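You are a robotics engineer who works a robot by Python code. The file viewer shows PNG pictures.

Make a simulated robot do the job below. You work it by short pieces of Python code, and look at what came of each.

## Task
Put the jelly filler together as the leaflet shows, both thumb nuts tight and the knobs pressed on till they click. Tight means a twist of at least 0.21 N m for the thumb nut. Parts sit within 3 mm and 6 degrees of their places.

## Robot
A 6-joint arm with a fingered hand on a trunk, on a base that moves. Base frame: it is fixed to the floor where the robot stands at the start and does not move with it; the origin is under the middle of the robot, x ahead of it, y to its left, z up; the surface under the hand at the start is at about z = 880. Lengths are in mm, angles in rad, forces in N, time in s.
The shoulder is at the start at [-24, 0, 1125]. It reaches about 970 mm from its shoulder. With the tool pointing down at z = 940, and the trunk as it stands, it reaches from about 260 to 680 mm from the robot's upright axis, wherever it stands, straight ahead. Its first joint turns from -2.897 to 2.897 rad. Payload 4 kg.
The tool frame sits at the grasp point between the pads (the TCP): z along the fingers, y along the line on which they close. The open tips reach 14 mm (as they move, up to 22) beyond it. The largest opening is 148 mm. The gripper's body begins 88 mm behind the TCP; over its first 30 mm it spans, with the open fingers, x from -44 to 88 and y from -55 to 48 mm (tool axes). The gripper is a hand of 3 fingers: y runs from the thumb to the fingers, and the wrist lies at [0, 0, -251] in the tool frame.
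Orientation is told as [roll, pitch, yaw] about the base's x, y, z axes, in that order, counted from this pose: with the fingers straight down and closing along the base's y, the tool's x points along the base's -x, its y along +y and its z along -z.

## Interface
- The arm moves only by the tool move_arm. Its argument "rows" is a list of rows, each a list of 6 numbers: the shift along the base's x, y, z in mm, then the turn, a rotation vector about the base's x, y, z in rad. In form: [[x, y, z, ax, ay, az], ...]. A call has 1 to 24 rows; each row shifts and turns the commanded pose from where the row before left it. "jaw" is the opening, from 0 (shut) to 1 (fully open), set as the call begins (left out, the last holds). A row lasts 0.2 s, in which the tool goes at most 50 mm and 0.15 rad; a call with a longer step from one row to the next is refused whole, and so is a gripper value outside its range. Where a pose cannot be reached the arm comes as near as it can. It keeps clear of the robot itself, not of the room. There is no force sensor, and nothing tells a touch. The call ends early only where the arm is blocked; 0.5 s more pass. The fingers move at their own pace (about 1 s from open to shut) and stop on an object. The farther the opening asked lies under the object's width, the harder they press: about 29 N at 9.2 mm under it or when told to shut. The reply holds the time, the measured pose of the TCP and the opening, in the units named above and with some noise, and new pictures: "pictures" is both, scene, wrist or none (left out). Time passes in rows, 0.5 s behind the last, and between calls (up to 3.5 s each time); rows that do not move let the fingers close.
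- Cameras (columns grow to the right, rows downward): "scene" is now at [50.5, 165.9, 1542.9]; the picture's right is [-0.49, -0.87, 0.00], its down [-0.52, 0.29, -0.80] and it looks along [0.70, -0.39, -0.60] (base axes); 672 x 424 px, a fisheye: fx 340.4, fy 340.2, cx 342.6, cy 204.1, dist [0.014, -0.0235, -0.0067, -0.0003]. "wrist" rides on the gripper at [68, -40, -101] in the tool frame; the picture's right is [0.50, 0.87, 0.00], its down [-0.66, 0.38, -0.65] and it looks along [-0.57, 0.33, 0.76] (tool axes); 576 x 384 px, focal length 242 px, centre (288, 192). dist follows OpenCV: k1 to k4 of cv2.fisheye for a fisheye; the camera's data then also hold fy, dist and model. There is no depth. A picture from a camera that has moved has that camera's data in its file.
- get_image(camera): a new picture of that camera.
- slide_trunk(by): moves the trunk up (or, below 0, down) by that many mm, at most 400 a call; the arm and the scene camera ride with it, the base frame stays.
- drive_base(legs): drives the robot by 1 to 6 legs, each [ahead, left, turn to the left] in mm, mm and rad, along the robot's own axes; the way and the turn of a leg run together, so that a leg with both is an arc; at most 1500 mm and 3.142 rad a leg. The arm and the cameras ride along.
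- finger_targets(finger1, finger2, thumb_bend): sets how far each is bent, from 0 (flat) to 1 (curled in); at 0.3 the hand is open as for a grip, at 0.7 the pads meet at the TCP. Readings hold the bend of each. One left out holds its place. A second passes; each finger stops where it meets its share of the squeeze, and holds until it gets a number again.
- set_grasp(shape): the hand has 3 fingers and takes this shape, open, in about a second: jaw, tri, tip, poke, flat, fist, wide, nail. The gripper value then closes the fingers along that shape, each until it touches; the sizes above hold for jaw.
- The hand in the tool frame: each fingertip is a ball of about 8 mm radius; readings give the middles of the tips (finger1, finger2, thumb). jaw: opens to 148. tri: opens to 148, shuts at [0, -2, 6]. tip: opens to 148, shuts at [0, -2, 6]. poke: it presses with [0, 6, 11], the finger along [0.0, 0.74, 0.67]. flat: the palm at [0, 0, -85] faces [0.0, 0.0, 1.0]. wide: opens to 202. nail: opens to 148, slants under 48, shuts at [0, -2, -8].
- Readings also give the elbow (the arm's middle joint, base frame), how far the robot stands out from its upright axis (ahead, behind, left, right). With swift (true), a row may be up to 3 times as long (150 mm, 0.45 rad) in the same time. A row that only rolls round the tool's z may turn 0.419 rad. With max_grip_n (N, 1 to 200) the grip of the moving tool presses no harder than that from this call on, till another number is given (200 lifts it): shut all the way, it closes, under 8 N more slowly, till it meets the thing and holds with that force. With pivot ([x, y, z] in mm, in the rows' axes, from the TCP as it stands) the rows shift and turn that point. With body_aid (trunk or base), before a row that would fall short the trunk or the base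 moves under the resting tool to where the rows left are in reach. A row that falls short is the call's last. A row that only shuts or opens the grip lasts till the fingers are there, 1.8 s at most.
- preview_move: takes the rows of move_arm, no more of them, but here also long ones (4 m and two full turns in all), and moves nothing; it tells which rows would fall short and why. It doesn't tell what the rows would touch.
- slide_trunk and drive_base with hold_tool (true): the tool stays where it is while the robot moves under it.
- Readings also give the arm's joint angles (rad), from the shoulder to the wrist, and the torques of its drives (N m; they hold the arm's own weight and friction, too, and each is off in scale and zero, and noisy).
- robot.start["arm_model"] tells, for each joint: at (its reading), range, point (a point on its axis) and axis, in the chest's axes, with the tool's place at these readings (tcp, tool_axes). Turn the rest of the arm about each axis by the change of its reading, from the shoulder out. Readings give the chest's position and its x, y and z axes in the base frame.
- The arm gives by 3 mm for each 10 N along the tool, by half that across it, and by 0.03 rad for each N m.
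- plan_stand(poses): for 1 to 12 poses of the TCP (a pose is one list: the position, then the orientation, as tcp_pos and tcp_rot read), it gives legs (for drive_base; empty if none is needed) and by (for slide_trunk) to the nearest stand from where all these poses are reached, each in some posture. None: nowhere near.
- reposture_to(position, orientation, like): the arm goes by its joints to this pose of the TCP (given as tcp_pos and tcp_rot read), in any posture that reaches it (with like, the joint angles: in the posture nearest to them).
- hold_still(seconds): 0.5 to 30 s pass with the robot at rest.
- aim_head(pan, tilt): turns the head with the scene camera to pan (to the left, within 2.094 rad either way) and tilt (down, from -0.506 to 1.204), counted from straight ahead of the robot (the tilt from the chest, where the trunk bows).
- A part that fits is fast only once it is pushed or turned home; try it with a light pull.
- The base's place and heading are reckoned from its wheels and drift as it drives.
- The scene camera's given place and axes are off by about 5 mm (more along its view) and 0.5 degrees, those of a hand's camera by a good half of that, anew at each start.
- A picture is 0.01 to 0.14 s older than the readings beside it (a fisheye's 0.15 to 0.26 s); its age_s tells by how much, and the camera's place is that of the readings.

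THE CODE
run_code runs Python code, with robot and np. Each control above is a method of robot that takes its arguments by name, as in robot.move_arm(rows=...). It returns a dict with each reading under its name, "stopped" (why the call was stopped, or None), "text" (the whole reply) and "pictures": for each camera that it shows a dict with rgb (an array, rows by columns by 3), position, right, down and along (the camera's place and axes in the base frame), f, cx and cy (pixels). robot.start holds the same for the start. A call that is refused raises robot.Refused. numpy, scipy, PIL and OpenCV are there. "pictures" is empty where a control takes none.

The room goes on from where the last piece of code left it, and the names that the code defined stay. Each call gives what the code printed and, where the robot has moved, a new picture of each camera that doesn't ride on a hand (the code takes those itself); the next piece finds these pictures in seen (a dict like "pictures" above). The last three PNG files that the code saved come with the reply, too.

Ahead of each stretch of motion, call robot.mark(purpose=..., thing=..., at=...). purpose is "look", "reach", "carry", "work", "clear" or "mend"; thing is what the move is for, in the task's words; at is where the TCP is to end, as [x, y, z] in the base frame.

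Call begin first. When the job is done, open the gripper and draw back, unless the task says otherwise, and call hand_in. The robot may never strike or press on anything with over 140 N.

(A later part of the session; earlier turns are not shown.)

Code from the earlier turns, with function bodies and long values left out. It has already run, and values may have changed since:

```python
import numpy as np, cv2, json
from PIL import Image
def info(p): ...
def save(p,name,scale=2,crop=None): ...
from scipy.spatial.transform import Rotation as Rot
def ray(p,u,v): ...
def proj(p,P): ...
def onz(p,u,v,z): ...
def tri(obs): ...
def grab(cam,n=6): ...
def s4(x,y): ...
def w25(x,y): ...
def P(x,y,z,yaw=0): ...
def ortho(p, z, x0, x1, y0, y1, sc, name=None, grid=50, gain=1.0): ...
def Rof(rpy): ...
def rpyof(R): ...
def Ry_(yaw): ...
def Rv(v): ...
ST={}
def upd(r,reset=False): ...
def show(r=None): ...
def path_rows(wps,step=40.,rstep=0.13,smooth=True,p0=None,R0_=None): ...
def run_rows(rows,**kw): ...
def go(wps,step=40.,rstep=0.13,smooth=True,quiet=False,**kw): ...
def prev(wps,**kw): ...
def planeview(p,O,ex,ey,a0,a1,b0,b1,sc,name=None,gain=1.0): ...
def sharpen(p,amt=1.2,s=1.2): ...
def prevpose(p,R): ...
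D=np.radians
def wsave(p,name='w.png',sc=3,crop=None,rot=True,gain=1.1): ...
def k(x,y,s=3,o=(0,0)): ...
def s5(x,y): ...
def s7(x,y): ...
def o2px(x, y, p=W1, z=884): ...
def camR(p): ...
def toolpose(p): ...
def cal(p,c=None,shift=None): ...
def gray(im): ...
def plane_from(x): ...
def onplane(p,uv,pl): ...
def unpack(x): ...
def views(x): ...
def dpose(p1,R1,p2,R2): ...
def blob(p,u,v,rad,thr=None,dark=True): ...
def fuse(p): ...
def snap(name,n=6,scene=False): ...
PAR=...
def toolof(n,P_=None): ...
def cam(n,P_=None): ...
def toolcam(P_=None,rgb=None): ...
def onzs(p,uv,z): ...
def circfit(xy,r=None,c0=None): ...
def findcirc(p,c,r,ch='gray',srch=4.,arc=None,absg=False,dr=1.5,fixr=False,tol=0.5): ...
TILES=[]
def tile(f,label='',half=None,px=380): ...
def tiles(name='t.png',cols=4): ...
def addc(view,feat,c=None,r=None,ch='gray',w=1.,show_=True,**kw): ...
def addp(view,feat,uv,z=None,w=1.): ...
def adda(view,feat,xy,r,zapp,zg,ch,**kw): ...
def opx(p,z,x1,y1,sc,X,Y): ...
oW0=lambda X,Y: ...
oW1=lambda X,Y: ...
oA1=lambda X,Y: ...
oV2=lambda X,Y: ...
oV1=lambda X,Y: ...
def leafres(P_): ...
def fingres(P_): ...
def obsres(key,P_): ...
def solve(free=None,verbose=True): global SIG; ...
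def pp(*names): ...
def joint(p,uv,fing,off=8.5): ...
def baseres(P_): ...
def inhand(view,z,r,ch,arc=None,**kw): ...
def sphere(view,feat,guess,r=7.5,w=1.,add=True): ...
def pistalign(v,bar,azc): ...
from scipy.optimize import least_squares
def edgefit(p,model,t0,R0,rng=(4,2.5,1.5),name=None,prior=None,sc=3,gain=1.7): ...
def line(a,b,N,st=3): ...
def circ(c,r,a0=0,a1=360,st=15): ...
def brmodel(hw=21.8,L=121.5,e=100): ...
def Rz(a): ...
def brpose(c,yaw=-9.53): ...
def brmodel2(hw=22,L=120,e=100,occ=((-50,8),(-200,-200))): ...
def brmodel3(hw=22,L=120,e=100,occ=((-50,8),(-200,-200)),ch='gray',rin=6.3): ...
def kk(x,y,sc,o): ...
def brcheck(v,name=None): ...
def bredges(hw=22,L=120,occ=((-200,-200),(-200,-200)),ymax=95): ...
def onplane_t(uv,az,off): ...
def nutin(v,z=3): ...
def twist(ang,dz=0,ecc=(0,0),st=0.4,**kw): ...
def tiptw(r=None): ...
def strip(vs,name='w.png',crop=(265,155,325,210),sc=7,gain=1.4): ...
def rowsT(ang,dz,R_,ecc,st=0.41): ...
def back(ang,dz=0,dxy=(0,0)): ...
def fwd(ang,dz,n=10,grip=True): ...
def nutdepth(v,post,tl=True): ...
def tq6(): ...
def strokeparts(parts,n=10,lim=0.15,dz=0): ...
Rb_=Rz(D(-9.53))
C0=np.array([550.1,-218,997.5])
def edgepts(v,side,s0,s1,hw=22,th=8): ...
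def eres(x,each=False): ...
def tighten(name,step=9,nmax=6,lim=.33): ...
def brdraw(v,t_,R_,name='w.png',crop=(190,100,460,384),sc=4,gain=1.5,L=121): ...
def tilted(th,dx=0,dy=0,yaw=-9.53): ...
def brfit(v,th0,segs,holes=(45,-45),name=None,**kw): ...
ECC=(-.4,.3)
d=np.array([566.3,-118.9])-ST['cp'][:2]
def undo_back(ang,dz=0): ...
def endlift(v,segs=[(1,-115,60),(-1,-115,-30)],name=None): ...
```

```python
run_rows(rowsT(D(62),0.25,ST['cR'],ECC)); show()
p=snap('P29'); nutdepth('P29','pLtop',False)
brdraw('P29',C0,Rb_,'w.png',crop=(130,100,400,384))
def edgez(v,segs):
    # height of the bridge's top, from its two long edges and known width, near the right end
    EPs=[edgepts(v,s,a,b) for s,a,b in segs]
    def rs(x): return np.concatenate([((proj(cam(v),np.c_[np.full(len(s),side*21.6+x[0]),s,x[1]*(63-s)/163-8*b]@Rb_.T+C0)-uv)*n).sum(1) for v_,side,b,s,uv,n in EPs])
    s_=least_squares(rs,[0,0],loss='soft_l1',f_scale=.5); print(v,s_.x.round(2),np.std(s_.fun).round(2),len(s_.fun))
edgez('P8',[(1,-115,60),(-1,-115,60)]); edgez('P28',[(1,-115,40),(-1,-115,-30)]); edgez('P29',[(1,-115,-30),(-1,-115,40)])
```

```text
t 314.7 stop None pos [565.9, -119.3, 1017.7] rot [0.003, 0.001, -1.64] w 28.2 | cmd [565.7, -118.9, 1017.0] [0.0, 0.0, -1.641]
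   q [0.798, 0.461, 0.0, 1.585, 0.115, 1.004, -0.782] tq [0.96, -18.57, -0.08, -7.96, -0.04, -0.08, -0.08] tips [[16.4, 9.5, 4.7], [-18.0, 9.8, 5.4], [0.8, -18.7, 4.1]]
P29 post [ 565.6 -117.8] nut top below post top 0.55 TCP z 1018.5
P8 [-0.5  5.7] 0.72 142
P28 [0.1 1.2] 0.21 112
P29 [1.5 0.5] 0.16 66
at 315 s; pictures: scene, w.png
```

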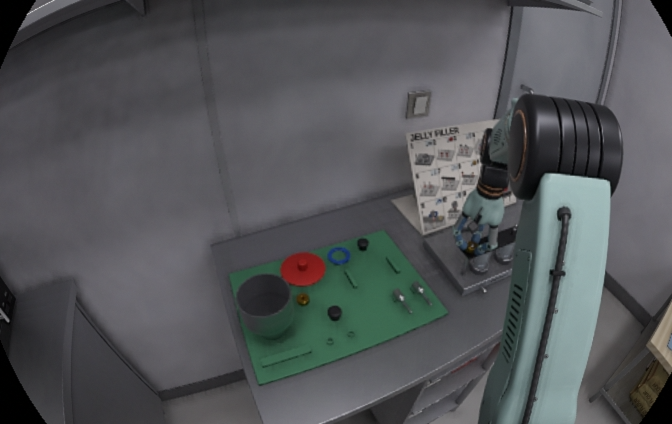

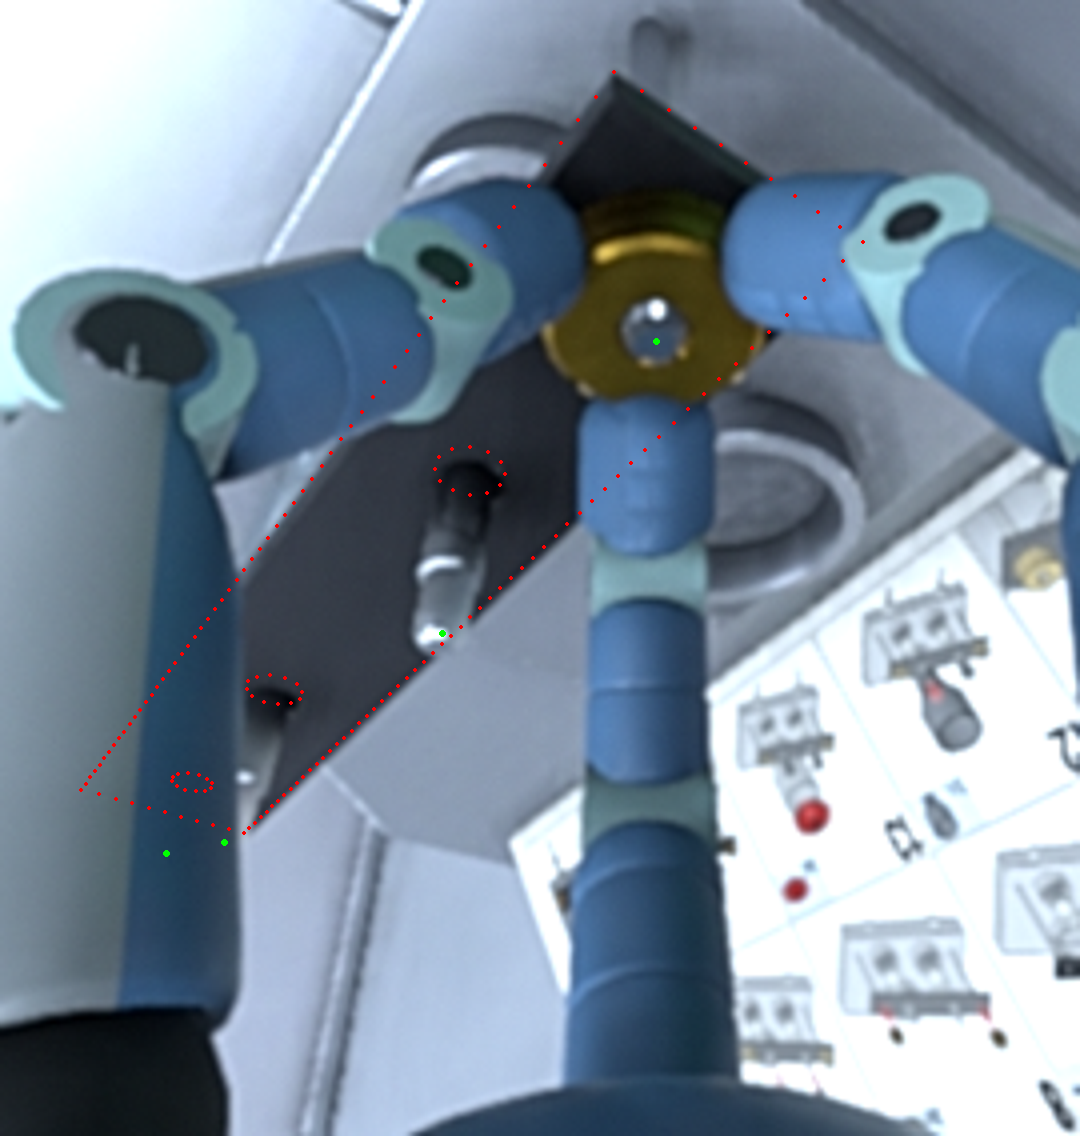

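```python
robot.mark(purpose='clear',thing='thumb nut on the left post',at=[570,-110,1050])
run_rows([[0.]*6],jaw=42/148,max_grip_n=200)
robot.mark(purpose='reach',thing='second thumb nut',at=[712.7,255.8,905])
hd=np.array([np.cos(D(112.8)),np.sin(D(112.8)),0]); TILT=Rv(np.cross([0,0,1.],-hd)*D(4))
Rn=TILT@Ry_(D(22)); print((Rn@[0,0,-1]).round(3))
go([([566,-118,1040],None,23),([590,-50,1060],Ry_(D(-68))),([690,170,1010],TILT@Ry_(D(12))),([714.3,251.5,958],Rn,30)],rstep=.148)
p=snap('Q1'); wsave(p,'w.png',2,gain=1.3)
f=findcirc(p,PAR['nut2'][:3],14.8,'red',srch=3,arc=[(-30,140)],fixr=True); tile(f,'nut2'); print(f['c']); tiles()
```

```text
[ 0.  -0.1  1. ]
t 320.3 stop None pos [714.6, 251.6, 959.7] rot [0.065, 0.0, 0.384] w 41.6 | cmd [714.3, 251.5, 958.0] [0.07, 0.001, 0.384]
   q [0.04, 0.513, 0.0, 1.616, 0.08, 0.908, -2.042] tq [0.2, -18.21, -0.15, -5.99, 0.04, -0.12, -0.11] tips [[24.8, 14.0, 5.9], [-24.9, 14.0, 5.7], [-0.1, -28.4, 5.6]]
[712.8 256.  902. ]
at 320 s; pictures: scene, w.png, t.png
```

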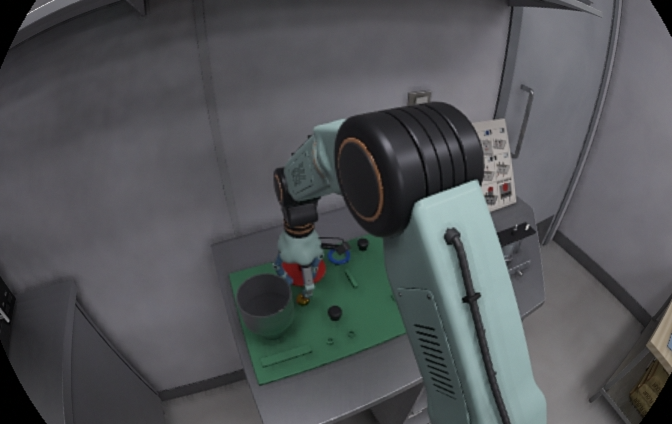

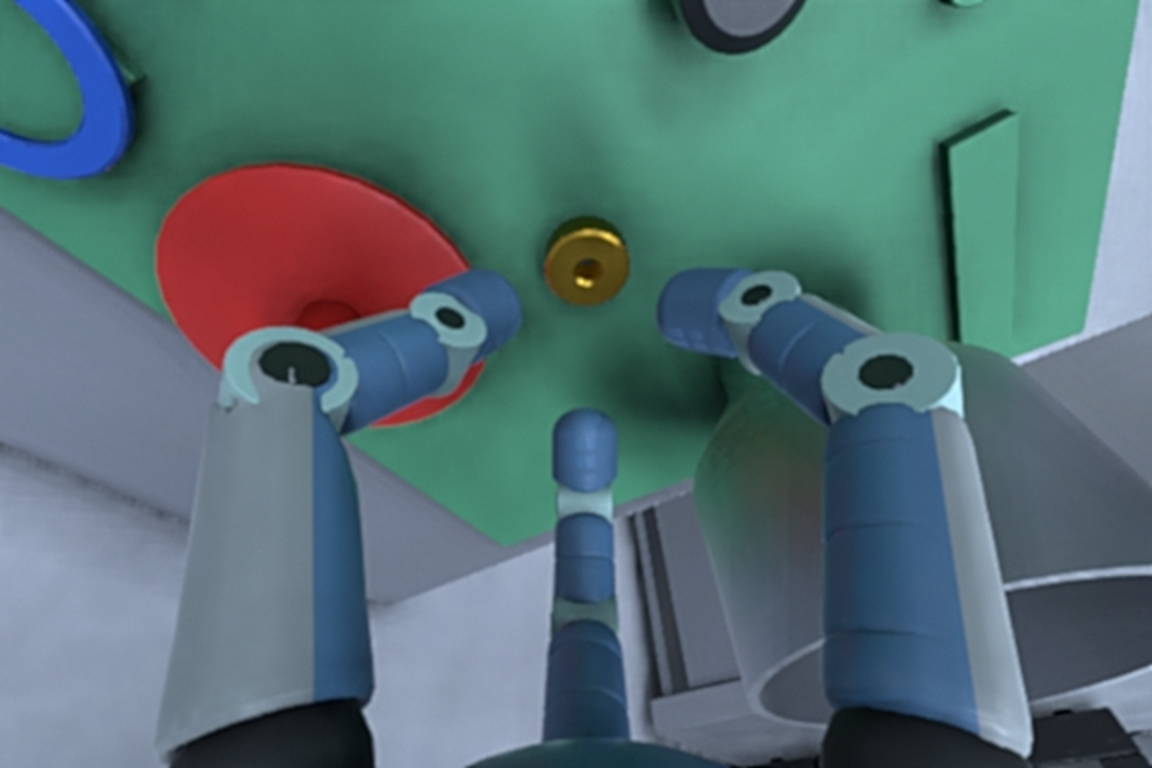

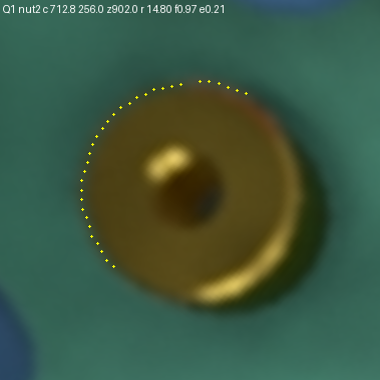

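```python
f=findcirc(p,[672.6,351.4,1019],55,'gray',srch=3,arc=[(-20,10),(200,260)],absg=True); print(f['c'],f['r'])
go([([713.6,254.4,918],None,20),([713.3,255.4,904],None,5)],smooth=False)
go([(ST['cp'],None)],smooth=False,jaw=23/148)
p=snap('Q2')
robot.mark(purpose='carry',thing='second thumb nut onto the right post',at=[534,-317,1021])
go([(ST['cp']+[.3,-1,12],None,6),([712,236,965],None,26)],smooth=False)
p=snap('Q3'); wsave(p,'w.png',6,crop=(220,130,365,250),gain=1.4)
nt=nutin('Q2',3); nt=nutin('Q3',3); tiles()
```

```text
[ 670.   348.6 1019. ] 53.48365903099539
t 322.3 stop None pos [714.5, 255.2, 907.3] rot [0.062, 0.0, 0.384] w 42.2 | cmd [713.3, 255.4, 904.0] [0.07, 0.001, 0.384]
   q [0.033, 0.595, 0.0, 1.648, 0.087, 0.794, -2.046] tq [0.11, -17.18, -0.08, -4.95, -0.14, -0.13, 0.01] tips [[24.8, 14.0, 5.9], [-24.9, 14.0, 5.7], [-0.1, -28.4, 5.6]]
t 323.8 stop None pos [713.1, 254.9, 905.8] rot [0.065, 0.001, 0.384] w 28.4 | cmd [713.3, 255.4, 904.0] [0.07, 0.001, 0.384]
   q [0.033, 0.597, 0.0, 1.648, 0.089, 0.792, -2.047] tq [-0.49, -19.18, -0.16, -6.07, 0.01, -0.03, -0.1] tips [[17.2, 9.0, 5.8], [-16.8, 8.4, 4.9], [0.5, -20.2, 5.1]]
t 325.4 stop None pos [713.0, 235.9, 966.3] rot [0.064, 0.0, 0.381] w 28.2 | cmd [712.0, 236.0, 965.0] [0.07, 0.001, 0.384]
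   q [0.07, 0.499, 0.0, 1.621, 0.086, 0.918, -2.072] tq [0.56, -17.79, 0.12, -6.6, -0.14, 0.05, -0.07] tips [[17.2, 9.0, 5.8], [-16.2, 9.7, 5.0], [0.2, -19.4, 3.8]]
top [ 0.6 -0.8  3. ]
foot [ 0.1  0.8 14.5]
top [ 1.  -0.3  3. ]
foot [ 1.6 -1.1 14.5]
at 325 s; pictures: scene, w.png, t.png
```

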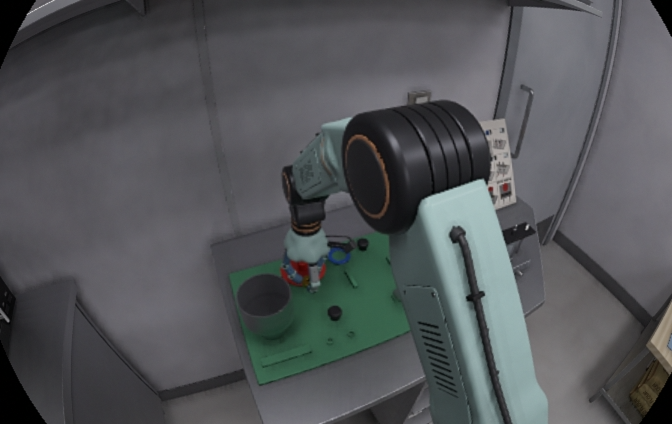

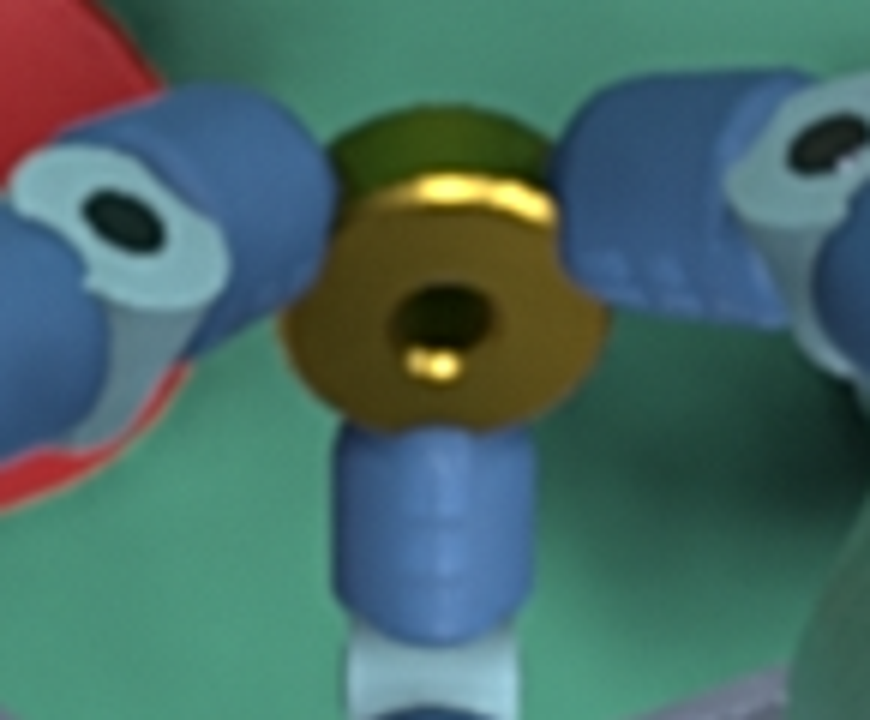

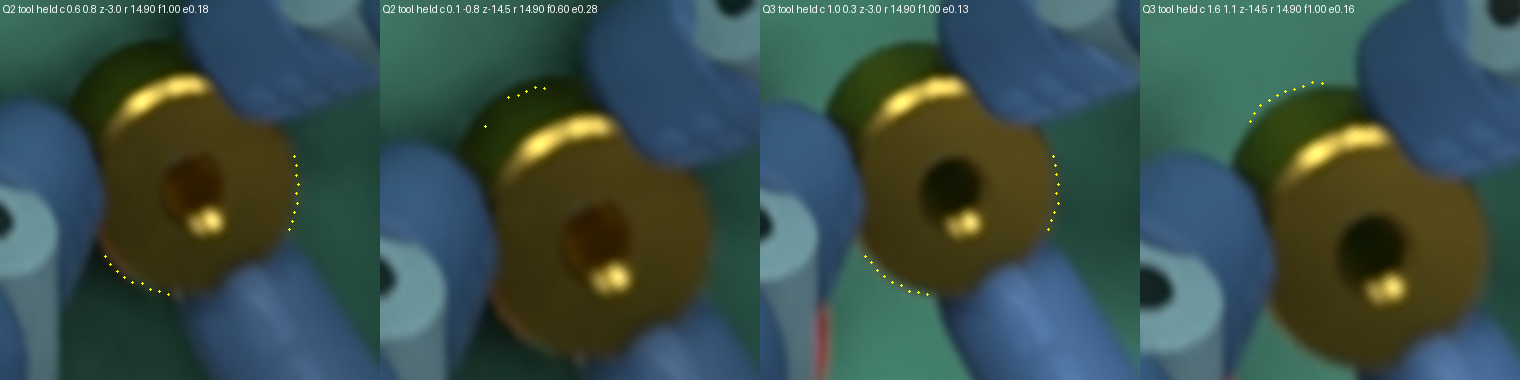

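```python
Rn=Rz(D(-2))@ST['cR']
ntip=Rn@np.array([0.4,-0.2,10.]); print(ntip)
tgt=np.r_[PAR['pRtop'][:2]-ntip[:2]+[0.6,0.3],1037]
wps=[([660,110,1035],Rn),([565,-110,1060],None),([532,-285,1056],None),(tgt,None,20)]
prev(wps); go(wps)
p=snap('Q4'); wsave(p,'w.png',3,crop=(130,20,430,280),gain=1.4)
nt=nutin('Q4',4.2); TILES.clear(); print(p['T']+p['R']@nt)
c_=PAR['pRtop']; ortho(p,998,c_[0]-30,c_[0]+30,c_[1]-30,c_[1]+30,10,'o.png',grid=5,gain=1.4)
```

```text
[ -0.6   0.3 -10. ]
18 every row is in reach
fingertips at the last pose, as now bent (base frame): [[516.0, -313.0, 1034.0], [547.0, -302.0, 1034.0], [542.0, -335.0, 1033.0]]
t 329.5 stop None pos [537.1, -316.2, 1038.5] rot [0.068, 0.0, 0.349] w 27.8 | cmd [534.7, -316.7, 1037.0] [0.07, 0.001, 0.349]
   q [1.047, 0.997, 0.0, 0.571, 0.126, 1.573, -2.969] tq [1.95, -24.3, 0.09, -7.66, -0.05, -0.05, -0.08] tips [[17.2, 9.0, 5.8], [-16.2, 9.7, 5.0], [0.1, -18.6, 4.2]]
top [0.3 0.6 4.2]
foot [-0.2 -0.5 15.7]
[ 535.2 -315.1 1034.9]
at 329 s; pictures: scene, w.png, o.png
```

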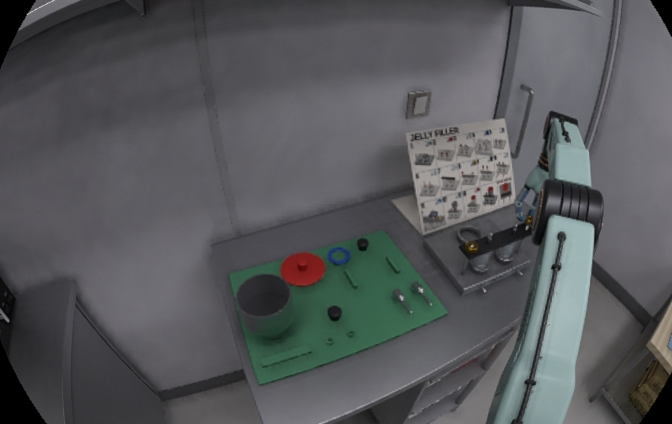

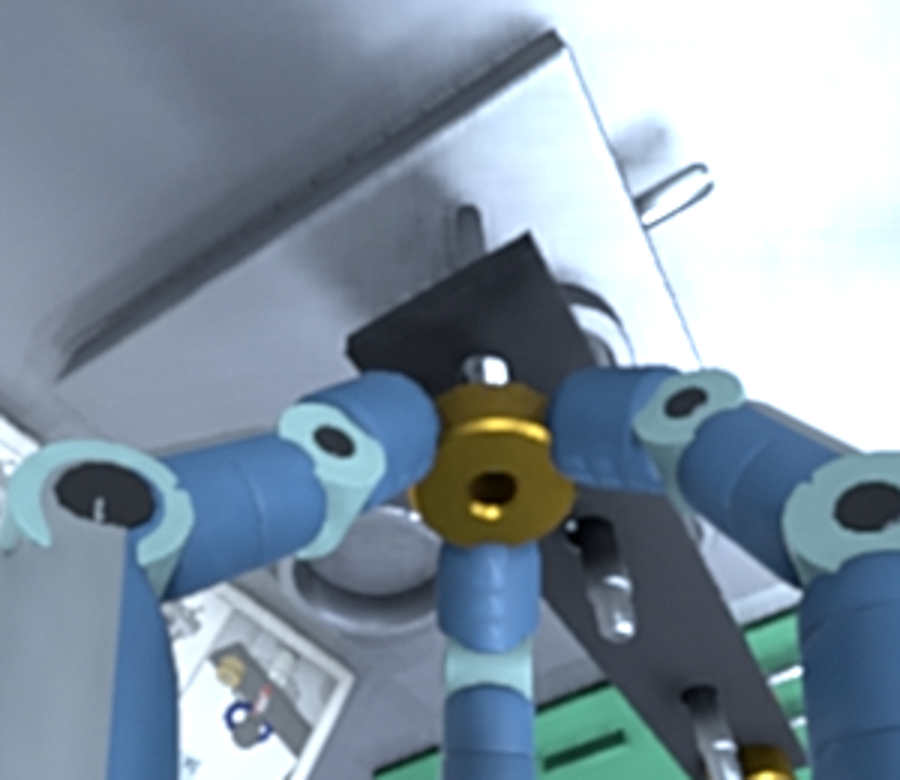

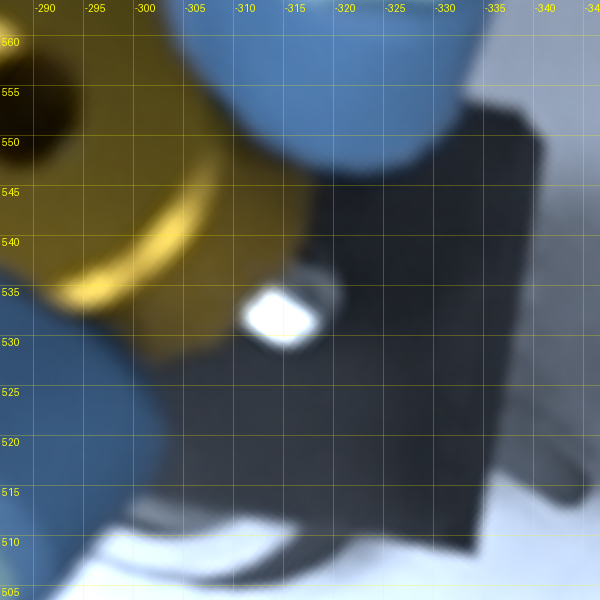

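```python
robot.mark(purpose='work',thing='second thumb nut on the right post',at=[534,-317,1016])
c=ST['cp']+[-1.6,-1.0,0]
go([(np.r_[c[:2],1032.5],None,3)],smooth=False)
p=snap('Q5'); nt=nutin('Q5',4.2); TILES.clear(); w_=p['T']+p['R']@nt; print(w_)
ortho(p,998,c_[0]-30,c_[0]+30,c_[1]-30,c_[1]+30,10,'o.png',grid=5,gain=1.4)
```

```text
t 330.3 stop None pos [533.9, -316.5, 1033.1] rot [0.068, 0.0, 0.349] w 27.8 | cmd [533.1, -317.7, 1032.5] [0.07, 0.001, 0.349]
   q [1.049, 0.991, 0.0, 0.597, 0.126, 1.553, -2.974] tq [2.51, -24.43, 0.02, -7.31, -0.12, -0.08, 0.0] tips [[17.2, 9.0, 5.8], [-16.2, 9.7, 5.0], [0.1, -18.6, 4.2]]
top [-0.1  0.3  4.2]
foot [ 0.9  1.1 15.7]
[ 533.7 -316.2 1029.4]
at 330 s; pictures: scene, o.png
```

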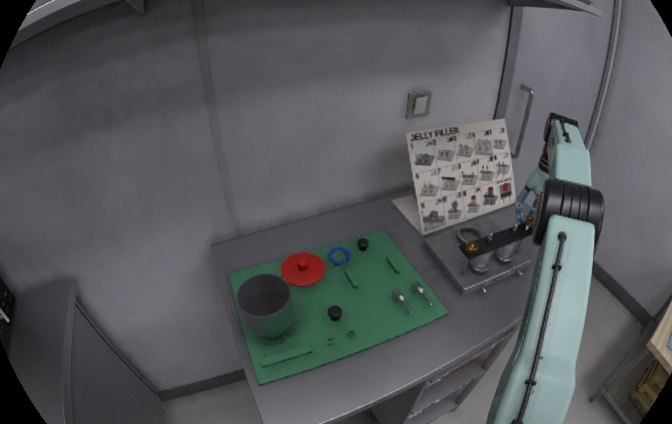

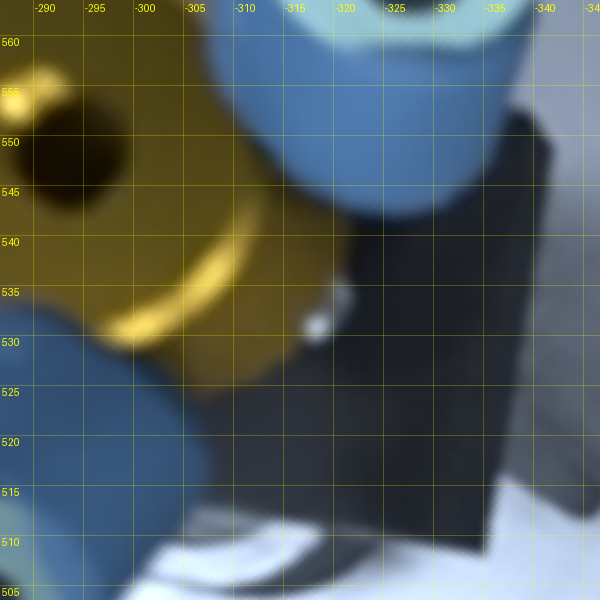

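```python
c=ST['cp']+[-0.3,-0.4,0]
go([(np.r_[c[:2],1024],None,1.7)],smooth=False)
p=snap('Q6'); nt=nutin('Q6',4.2); TILES.clear()
ok=abs(nt[:2]).max()<1.6 and ST['p'][2]<1026.5
if ok:
    go([(np.r_[c[0]-.2,c[1]+.4,1019.5],Ry_(D(20)),1.5)],rstep=.03,smooth=False)
    p=snap('Q7'); nt=nutin('Q7',4.2); TILES.clear(); strip(['Q5','Q6','Q7'])
else: strip(['Q5','Q6'])
```

```text
t 331.9 stop None pos [533.7, -316.8, 1025.5] rot [0.068, 0.0, 0.349] w 28.2 | cmd [532.8, -318.1, 1024.0] [0.07, 0.001, 0.349]
   q [1.049, 0.995, 0.0, 0.614, 0.126, 1.532, -2.976] tq [2.59, -24.1, 0.22, -7.77, -0.19, -0.19, -0.03] tips [[17.2, 9.0, 5.8], [-16.2, 9.7, 5.0], [0.1, -18.6, 4.2]]
top [-0.6  0.7  4.2]
foot [ 0.6 -0.3 15.7]
t 333.2 stop None pos [533.4, -316.2, 1021.4] rot [-0.002, 0.0, 0.351] w 28.6 | cmd [532.6, -317.7, 1019.5] [0.0, 0.0, 0.349]
   q [1.042, 0.897, 0.0, 0.819, 0.117, 1.358, -2.981] tq [3.81, -24.38, -0.05, -9.28, -0.54, -0.56, -0.02] tips [[17.2, 9.0, 5.8], [-16.2, 9.7, 5.0], [1.0, -20.3, 4.4]]
top [-0.4  0.6  4.2]
foot [ 0.6  0.1 15.7]
at 333 s; pictures: scene, w.png
```

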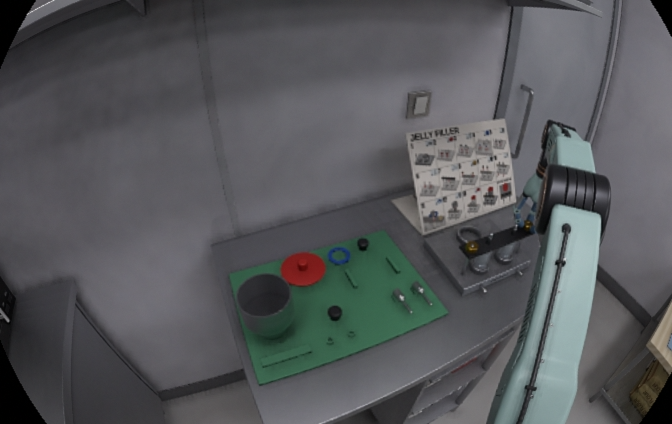

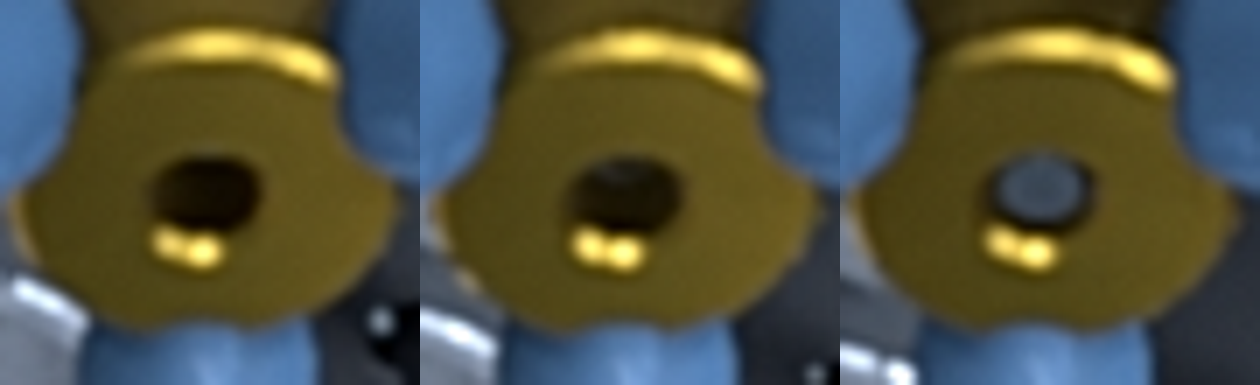

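```python
ECC=(-.3,.3)
rows=rowsT(-D(338),-1.2,ST['cR'],ECC)
for w in rows[:3]: w[0]+=.07; w[1]+=.3; w[2]-=.4
run_rows(rows); show(); p=snap('Q8'); nutdepth('Q8','pRtop',False)
for i,dz in ((9,-1.2),(10,-1.0)):
    back(D(338),0); fwd(D(338),dz,n=10); show(); print(tiptw()); p=snap('Q%d'%i); nutdepth('Q%d'%i,'pRtop',False)
strip(['Q8','Q9','Q10'])
```

```text
t 336.7 stop None pos [533.4, -316.5, 1018.6] rot [-0.002, -0.002, 0.734] w 28.0 | cmd [533.0, -316.8, 1017.1] [0.0, 0.0, 0.733]
   q [1.044, 0.894, 0.0, 0.827, 0.119, 1.353, 2.915] tq [2.85, -22.4, -0.34, -7.58, -0.26, -0.05, -0.04] tips [[17.2, 9.0, 5.8], [-16.2, 9.7, 5.0], [0.1, -20.5, 5.5]]
Q8 post [ 532.8 -316.8] nut top below post top -0.75 TCP z 1019.4
t 345.3 stop None pos [531.6, -317.1, 1017.4] rot [-0.002, -0.002, 0.729] w 26.9 | cmd [533.0, -316.8, 1015.9] [0.0, 0.0, 0.733]
   q [1.044, 0.899, 0.0, 0.826, 0.12, 1.349, 2.918] tq [0.65, -23.93, 0.21, -7.92, 0.51, -0.45, 0.0] tips [[18.0, 9.1, 4.8], [-16.4, 10.2, 4.0], [0.3, -19.3, 5.6]]
(array([-3.2, -1.9,  0.9]), np.float64(-1.4))
Q9 post [ 533.2 -315.7] nut top below post top -0.55 TCP z 1017.5
t 353.9 stop None pos [532.9, -316.1, 1014.8] rot [0.001, 0.0, 0.734] w 28.7 | cmd [533.0, -316.8, 1014.9] [0.0, 0.0, 0.733]
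   q [1.042, 0.906, 0.0, 0.817, 0.119, 1.356, 2.915] tq [2.64, -22.3, -0.06, -7.75, -0.08, 0.1, 0.0] tips [[17.3, 8.4, 5.5], [-16.2, 10.4, 4.2], [-1.0, -19.7, 4.0]]
(array([-4.1, -2.7, -2.9]), np.float64(-3.2))
Q10 post [ 533.7 -315.5] nut top below post top 1.92 TCP z 1015.2
at 354 s; pictures: scene, w.png
```

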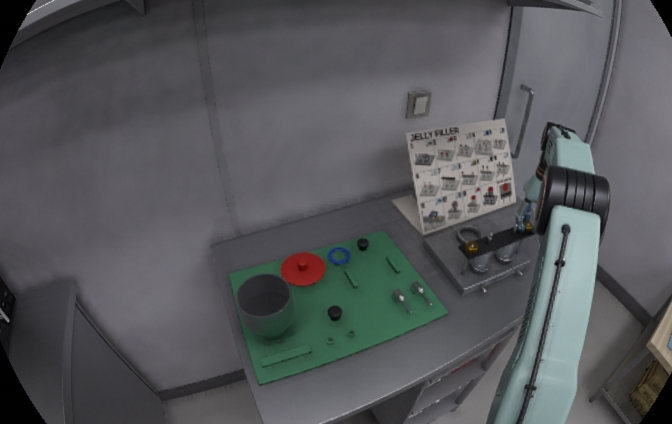

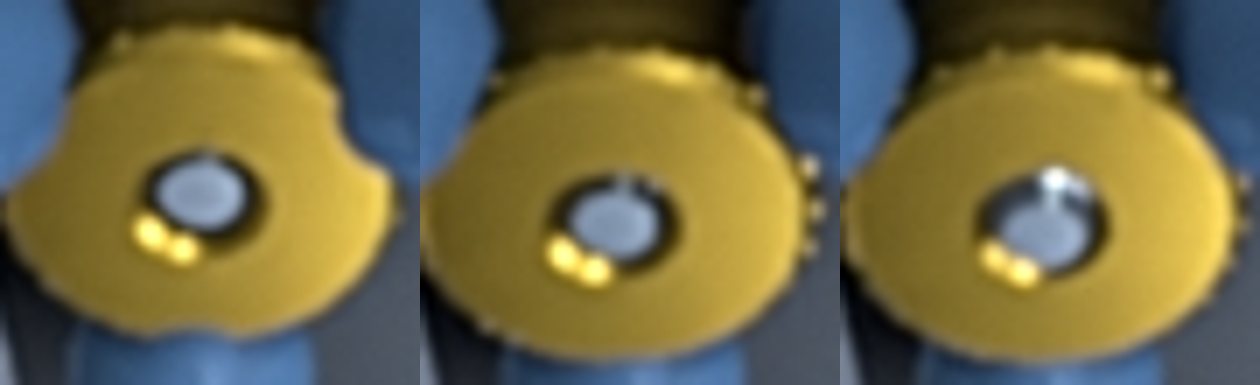

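```python
back(D(338),-0.5); show()
seated=strokeparts([94,94,75,75],n=12,lim=.08,dz=-.6); print(seated)
p=snap('Q11'); nutdepth('Q11','pRtop',False); wsave(p,'w.png',3,crop=(130,100,450,384),gain=1.4)
```

```text
t 358.2 stop None pos [535.9, -315.9, 1016.3] rot [-0.004, -0.005, 0.35] w 36.8 | cmd [532.9, -316.8, 1014.4] [0.0, 0.0, 0.349]
   q [1.042, 0.901, 0.0, 0.822, 0.12, 1.349, -2.981] tq [5.54, -20.37, -0.35, -5.13, -1.23, 0.93, -0.24] tips [[21.1, 13.4, 5.6], [-30.4, 8.5, 6.8], [-0.3, -26.9, 6.7]]
turned 94 q6 -1.337 tq [0.22, 0.95, -0.05] tw (array([2.2, 3.1, 2.1]), np.float64(2.5)) z 1014.8 w 30.6
turned 94 q6 0.307 tq [0.52, 0.42, 0.01] tw (array([-0.4, -0.8,  2.1]), np.float64(0.3)) z 1014.7 w 30.7
turned 75 q6 1.609 tq [0.54, 0.14, 0.02] tw (array([-3.4,  2.9,  2.1]), np.float64(0.5)) z 1014.7 w 30.7
turned 75 q6 2.913 tq [-0.3, 0.13, -0.13] tw (array([-1.2,  8.8,  0.3]), np.float64(2.6)) z 1015.0 w 30.8
True
Q11 post [ 533.4 -316.1] nut top below post top 2.05 TCP z 1015.1
at 365 s; pictures: scene, w.png
```

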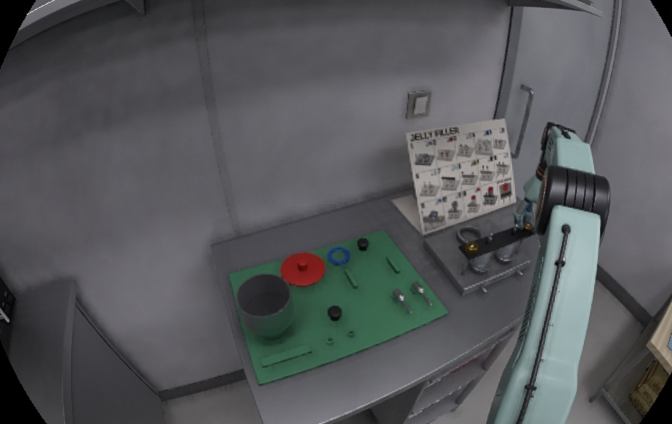

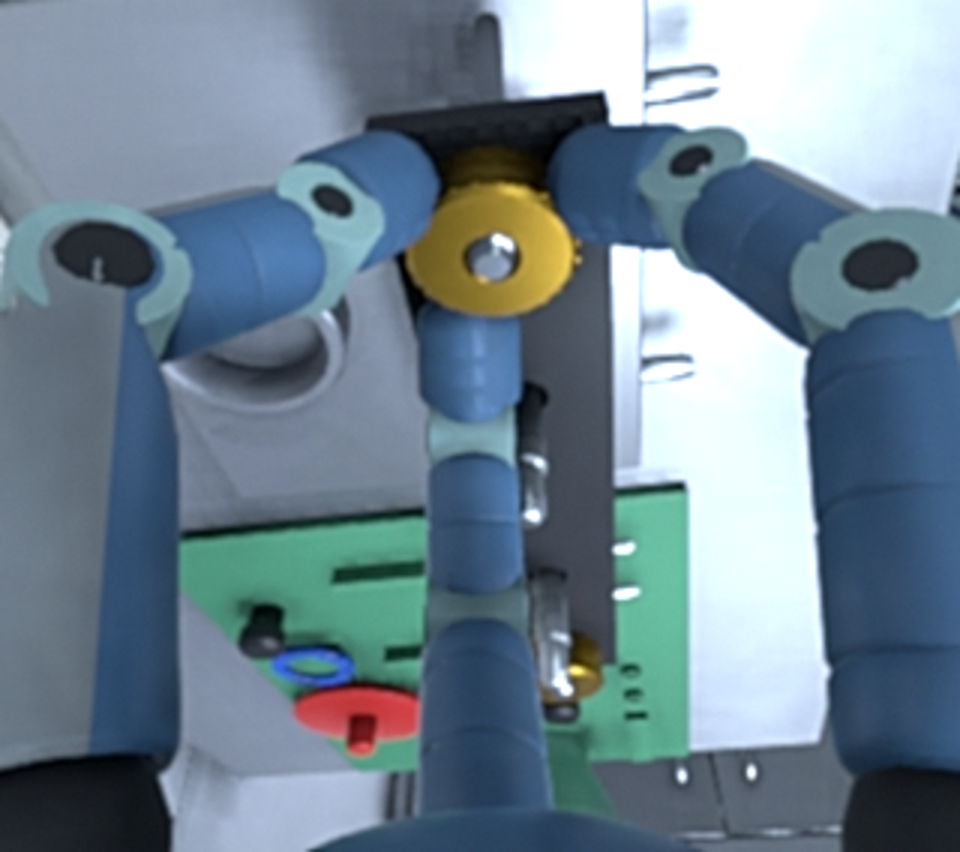

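```python
p=cam('Q11')
def cornerfit(v,obs,th0=0):
    p=cam(v)
    def rs(x):
        t_,R_=tilted(x[0],x[1],x[2],-9.53+x[3]); t_=t_+[0,0,x[4]]
        return np.r_[np.concatenate([proj(p,R_@np.array(P_,float)+t_)-np.array(uv) for P_,uv in obs])/.5,x[1]/1,x[2]/1.2,x[3]/.4,x[4]/.8]
    s=least_squares(rs,[th0,0,0,0,0]); print(v,'tilt,dx,dy,dyaw,dz',s.x.round(2),s.fun.round(1)); return s.x
a=np.clip(sharpen(p,.8)['rgb']*2.2,0,255).astype(np.uint8)
Image.fromarray(a).crop((240,120,350,220)).resize((1100,1000),Image.BICUBIC).save('o.png')
brdraw('Q11',C0,Rb_,'w.png',crop=(230,110,400,360),sc=5,L=120)
```

```text
at 365 s; pictures: o.png, w.png
```

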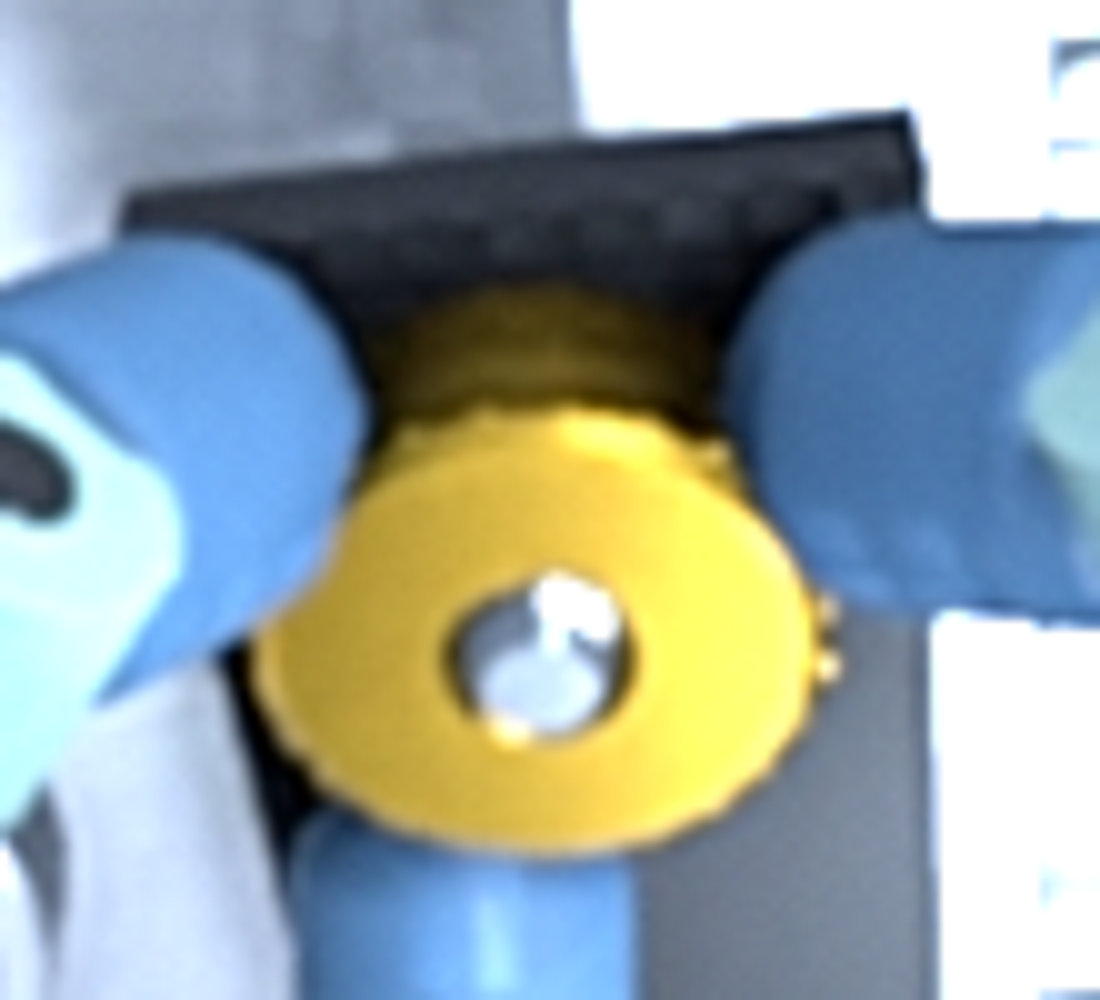

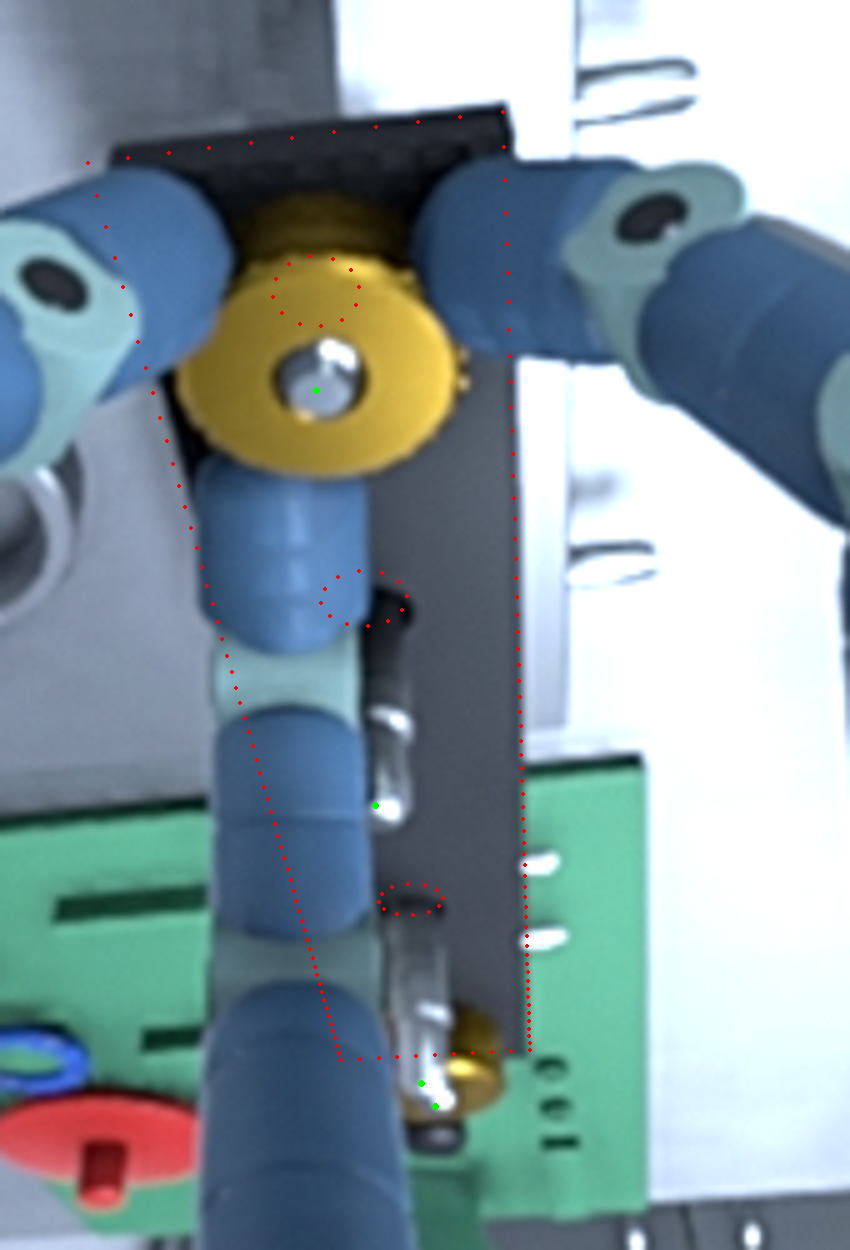

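```python
def back2(ang,lift=3.5,dz=0,dxy=(0,0),op=37):
    rows=rowsT(ang,0,ST['cR'],ECC); n=len(rows)
    rows[0][2]+=lift; rows[-1][2]+=(dz-lift)*.6; rows[-2][2]+=(dz-lift)*.4
    for w in rows: w[0]+=dxy[0]/n; w[1]+=dxy[1]/n
    return run_rows([[0.]*6]+rows,jaw=op/148)
def steps(parts,tag,n=14,lim=.12,dzpd=-1.5/360,grip=True):
    for i,a in enumerate(parts):
        fwd(D(a),dzpd*a,n=n,grip=(i==0 and grip)); r=ST['r']; snap('%s_%d'%(tag,i))
        print(i,'q6',r['joint angles'][6],'tq',r['joint torques'],'tw',tiptw()[0],'z',r['tcp_pos'][2],'cz',ST['cp'][2].round(1),'w',r['gripper_width'],'tipz',[t_[2] for t_ in r['fingertips']])
        if abs(tq6()+.03)>lim or abs(tiptw()[0]).max()>10: return True
    return False
back2(D(338),dz=1.7); show()
seated=steps([47]*7,'Q12'); print(seated)
p=snap('Q13'); nutdepth('Q13','pRtop',False); brdraw('Q13',C0,Rb_,'w.png',crop=(200,110,400,360),sc=4,L=120)
```

```text
Traceback (most recent call last):
  File "code142", line 12, in <module>
    back2(D(338),dz=1.7); show()
    ~~~~~^^^^^^^^^^^^^^^
  File "code142", line 5, in back2
    return run_rows([[0.]*6]+rows,jaw=op/148)
  File "code8", line 28, in run_rows
    r=robot.move_arm(rows=ch,pictures='none',**kw)
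Refused: row 2 steps farther than a row can; nothing moved
at 365 s; pictures: scene
```

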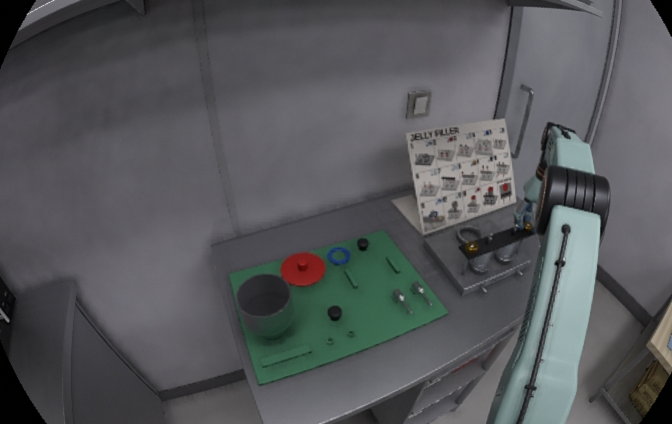

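```python
def back2(ang,lift=3.5,dz=0,dxy=(0,0),op=37):
    mid=rowsT(ang-.28,0,Rz(.14)@ST['cR'],ECC); n=len(mid)
    for w in mid: w[0]+=dxy[0]/n; w[1]+=dxy[1]/n
    return run_rows([[0.]*6,[0,0,lift,0,0,.14]]+mid+[[0,0,dz-lift,0,0,.14]],jaw=op/148)
back2(D(338),dz=1.7); show()
seated=steps([47]*7,'Q12'); print(seated)
p=snap('Q13'); nutdepth('Q13','pRtop',False); brdraw('Q13',C0,Rb_,'w.png',crop=(200,110,400,360),sc=4,L=120)
```

```text
t 368.8 stop None pos [531.6, -317.1, 1017.7] rot [-0.002, -0.001, 0.353] w 36.8 | cmd [532.7, -316.8, 1015.5] [0.0, 0.0, 0.349]
   q [1.044, 0.895, 0.0, 0.829, 0.117, 1.349, -2.986] tq [2.36, -23.26, -0.05, -7.39, -0.11, -0.07, -0.02] tips [[22.6, 13.3, 6.6], [-21.1, 12.7, 6.2], [-0.1, -26.2, 5.8]]
0 q6 -2.159 tq [3.15, -24.28, -0.21, -8.67, -0.21, -0.29, -0.01] tw [-1.6 -2.3  0.3] z 1017.3 cz 1015.3 w 28.9 tipz [5.0, 5.8, 4.4]
1 q6 -1.34 tq [4.29, -23.79, 0.24, -7.66, -0.57, 0.32, -0.08] tw [ 0.3 -1.1  0.3] z 1016.9 cz 1015.1 w 28.4 tipz [5.2, 5.1, 4.4]
2 q6 -0.524 tq [4.41, -23.99, -0.21, -7.45, -0.64, 0.46, 0.08] tw [-5.5 -5.3 -0.6] z 1017.4 cz 1014.9 w 28.4 tipz [5.0, 4.6, 4.3]
3 q6 0.293 tq [4.87, -22.84, -0.29, -6.35, -0.68, 0.94, 0.1] tw [ -8.  -11.   -0.6] z 1016.2 cz 1014.7 w 28.7 tipz [4.9, 3.6, 4.3]
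True
Q13 post [ 532.9 -316.1] nut top below post top 2.41 TCP z 1016.3
at 374 s; pictures: scene, w.png
```

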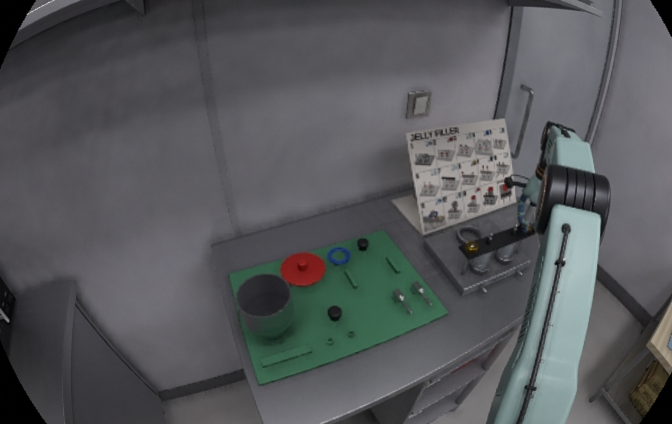

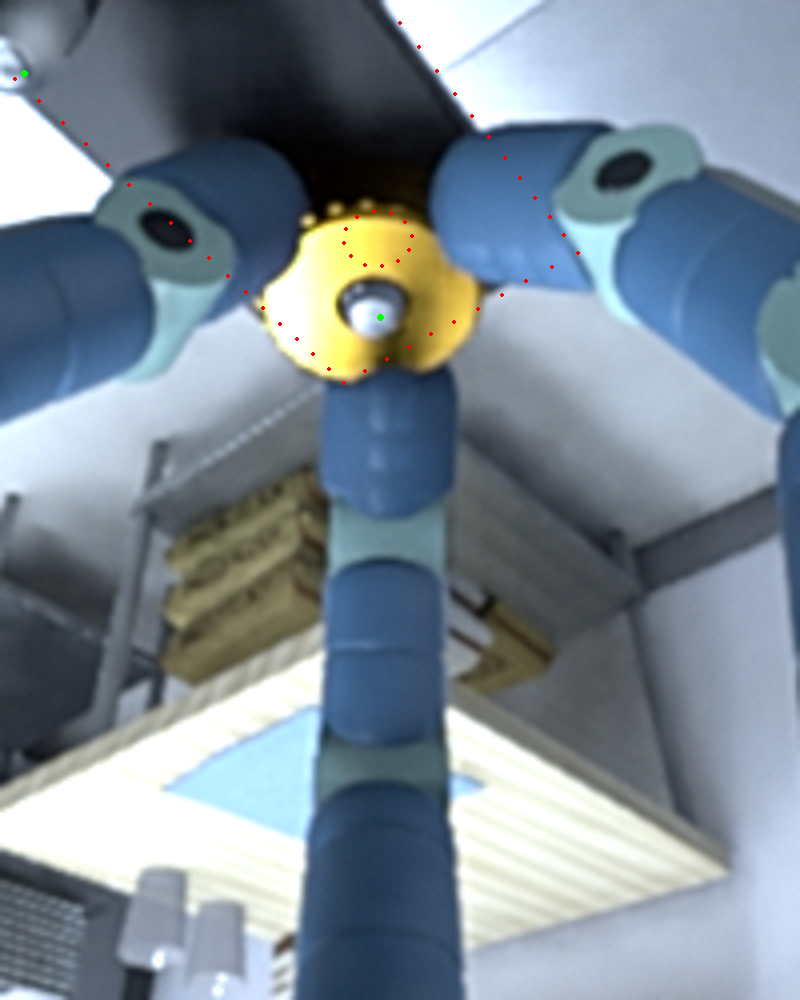

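```python
strip(['Q11','Q12_0','Q12_1'],'w.png',crop=(262,150,326,212),sc=8,gain=1.2); strip(['Q12_2','Q12_3','P28'],'o.png',crop=(262,150,326,212),sc=8,gain=1.2)
```

```text
at 374 s; pictures: w.png, o.png
```

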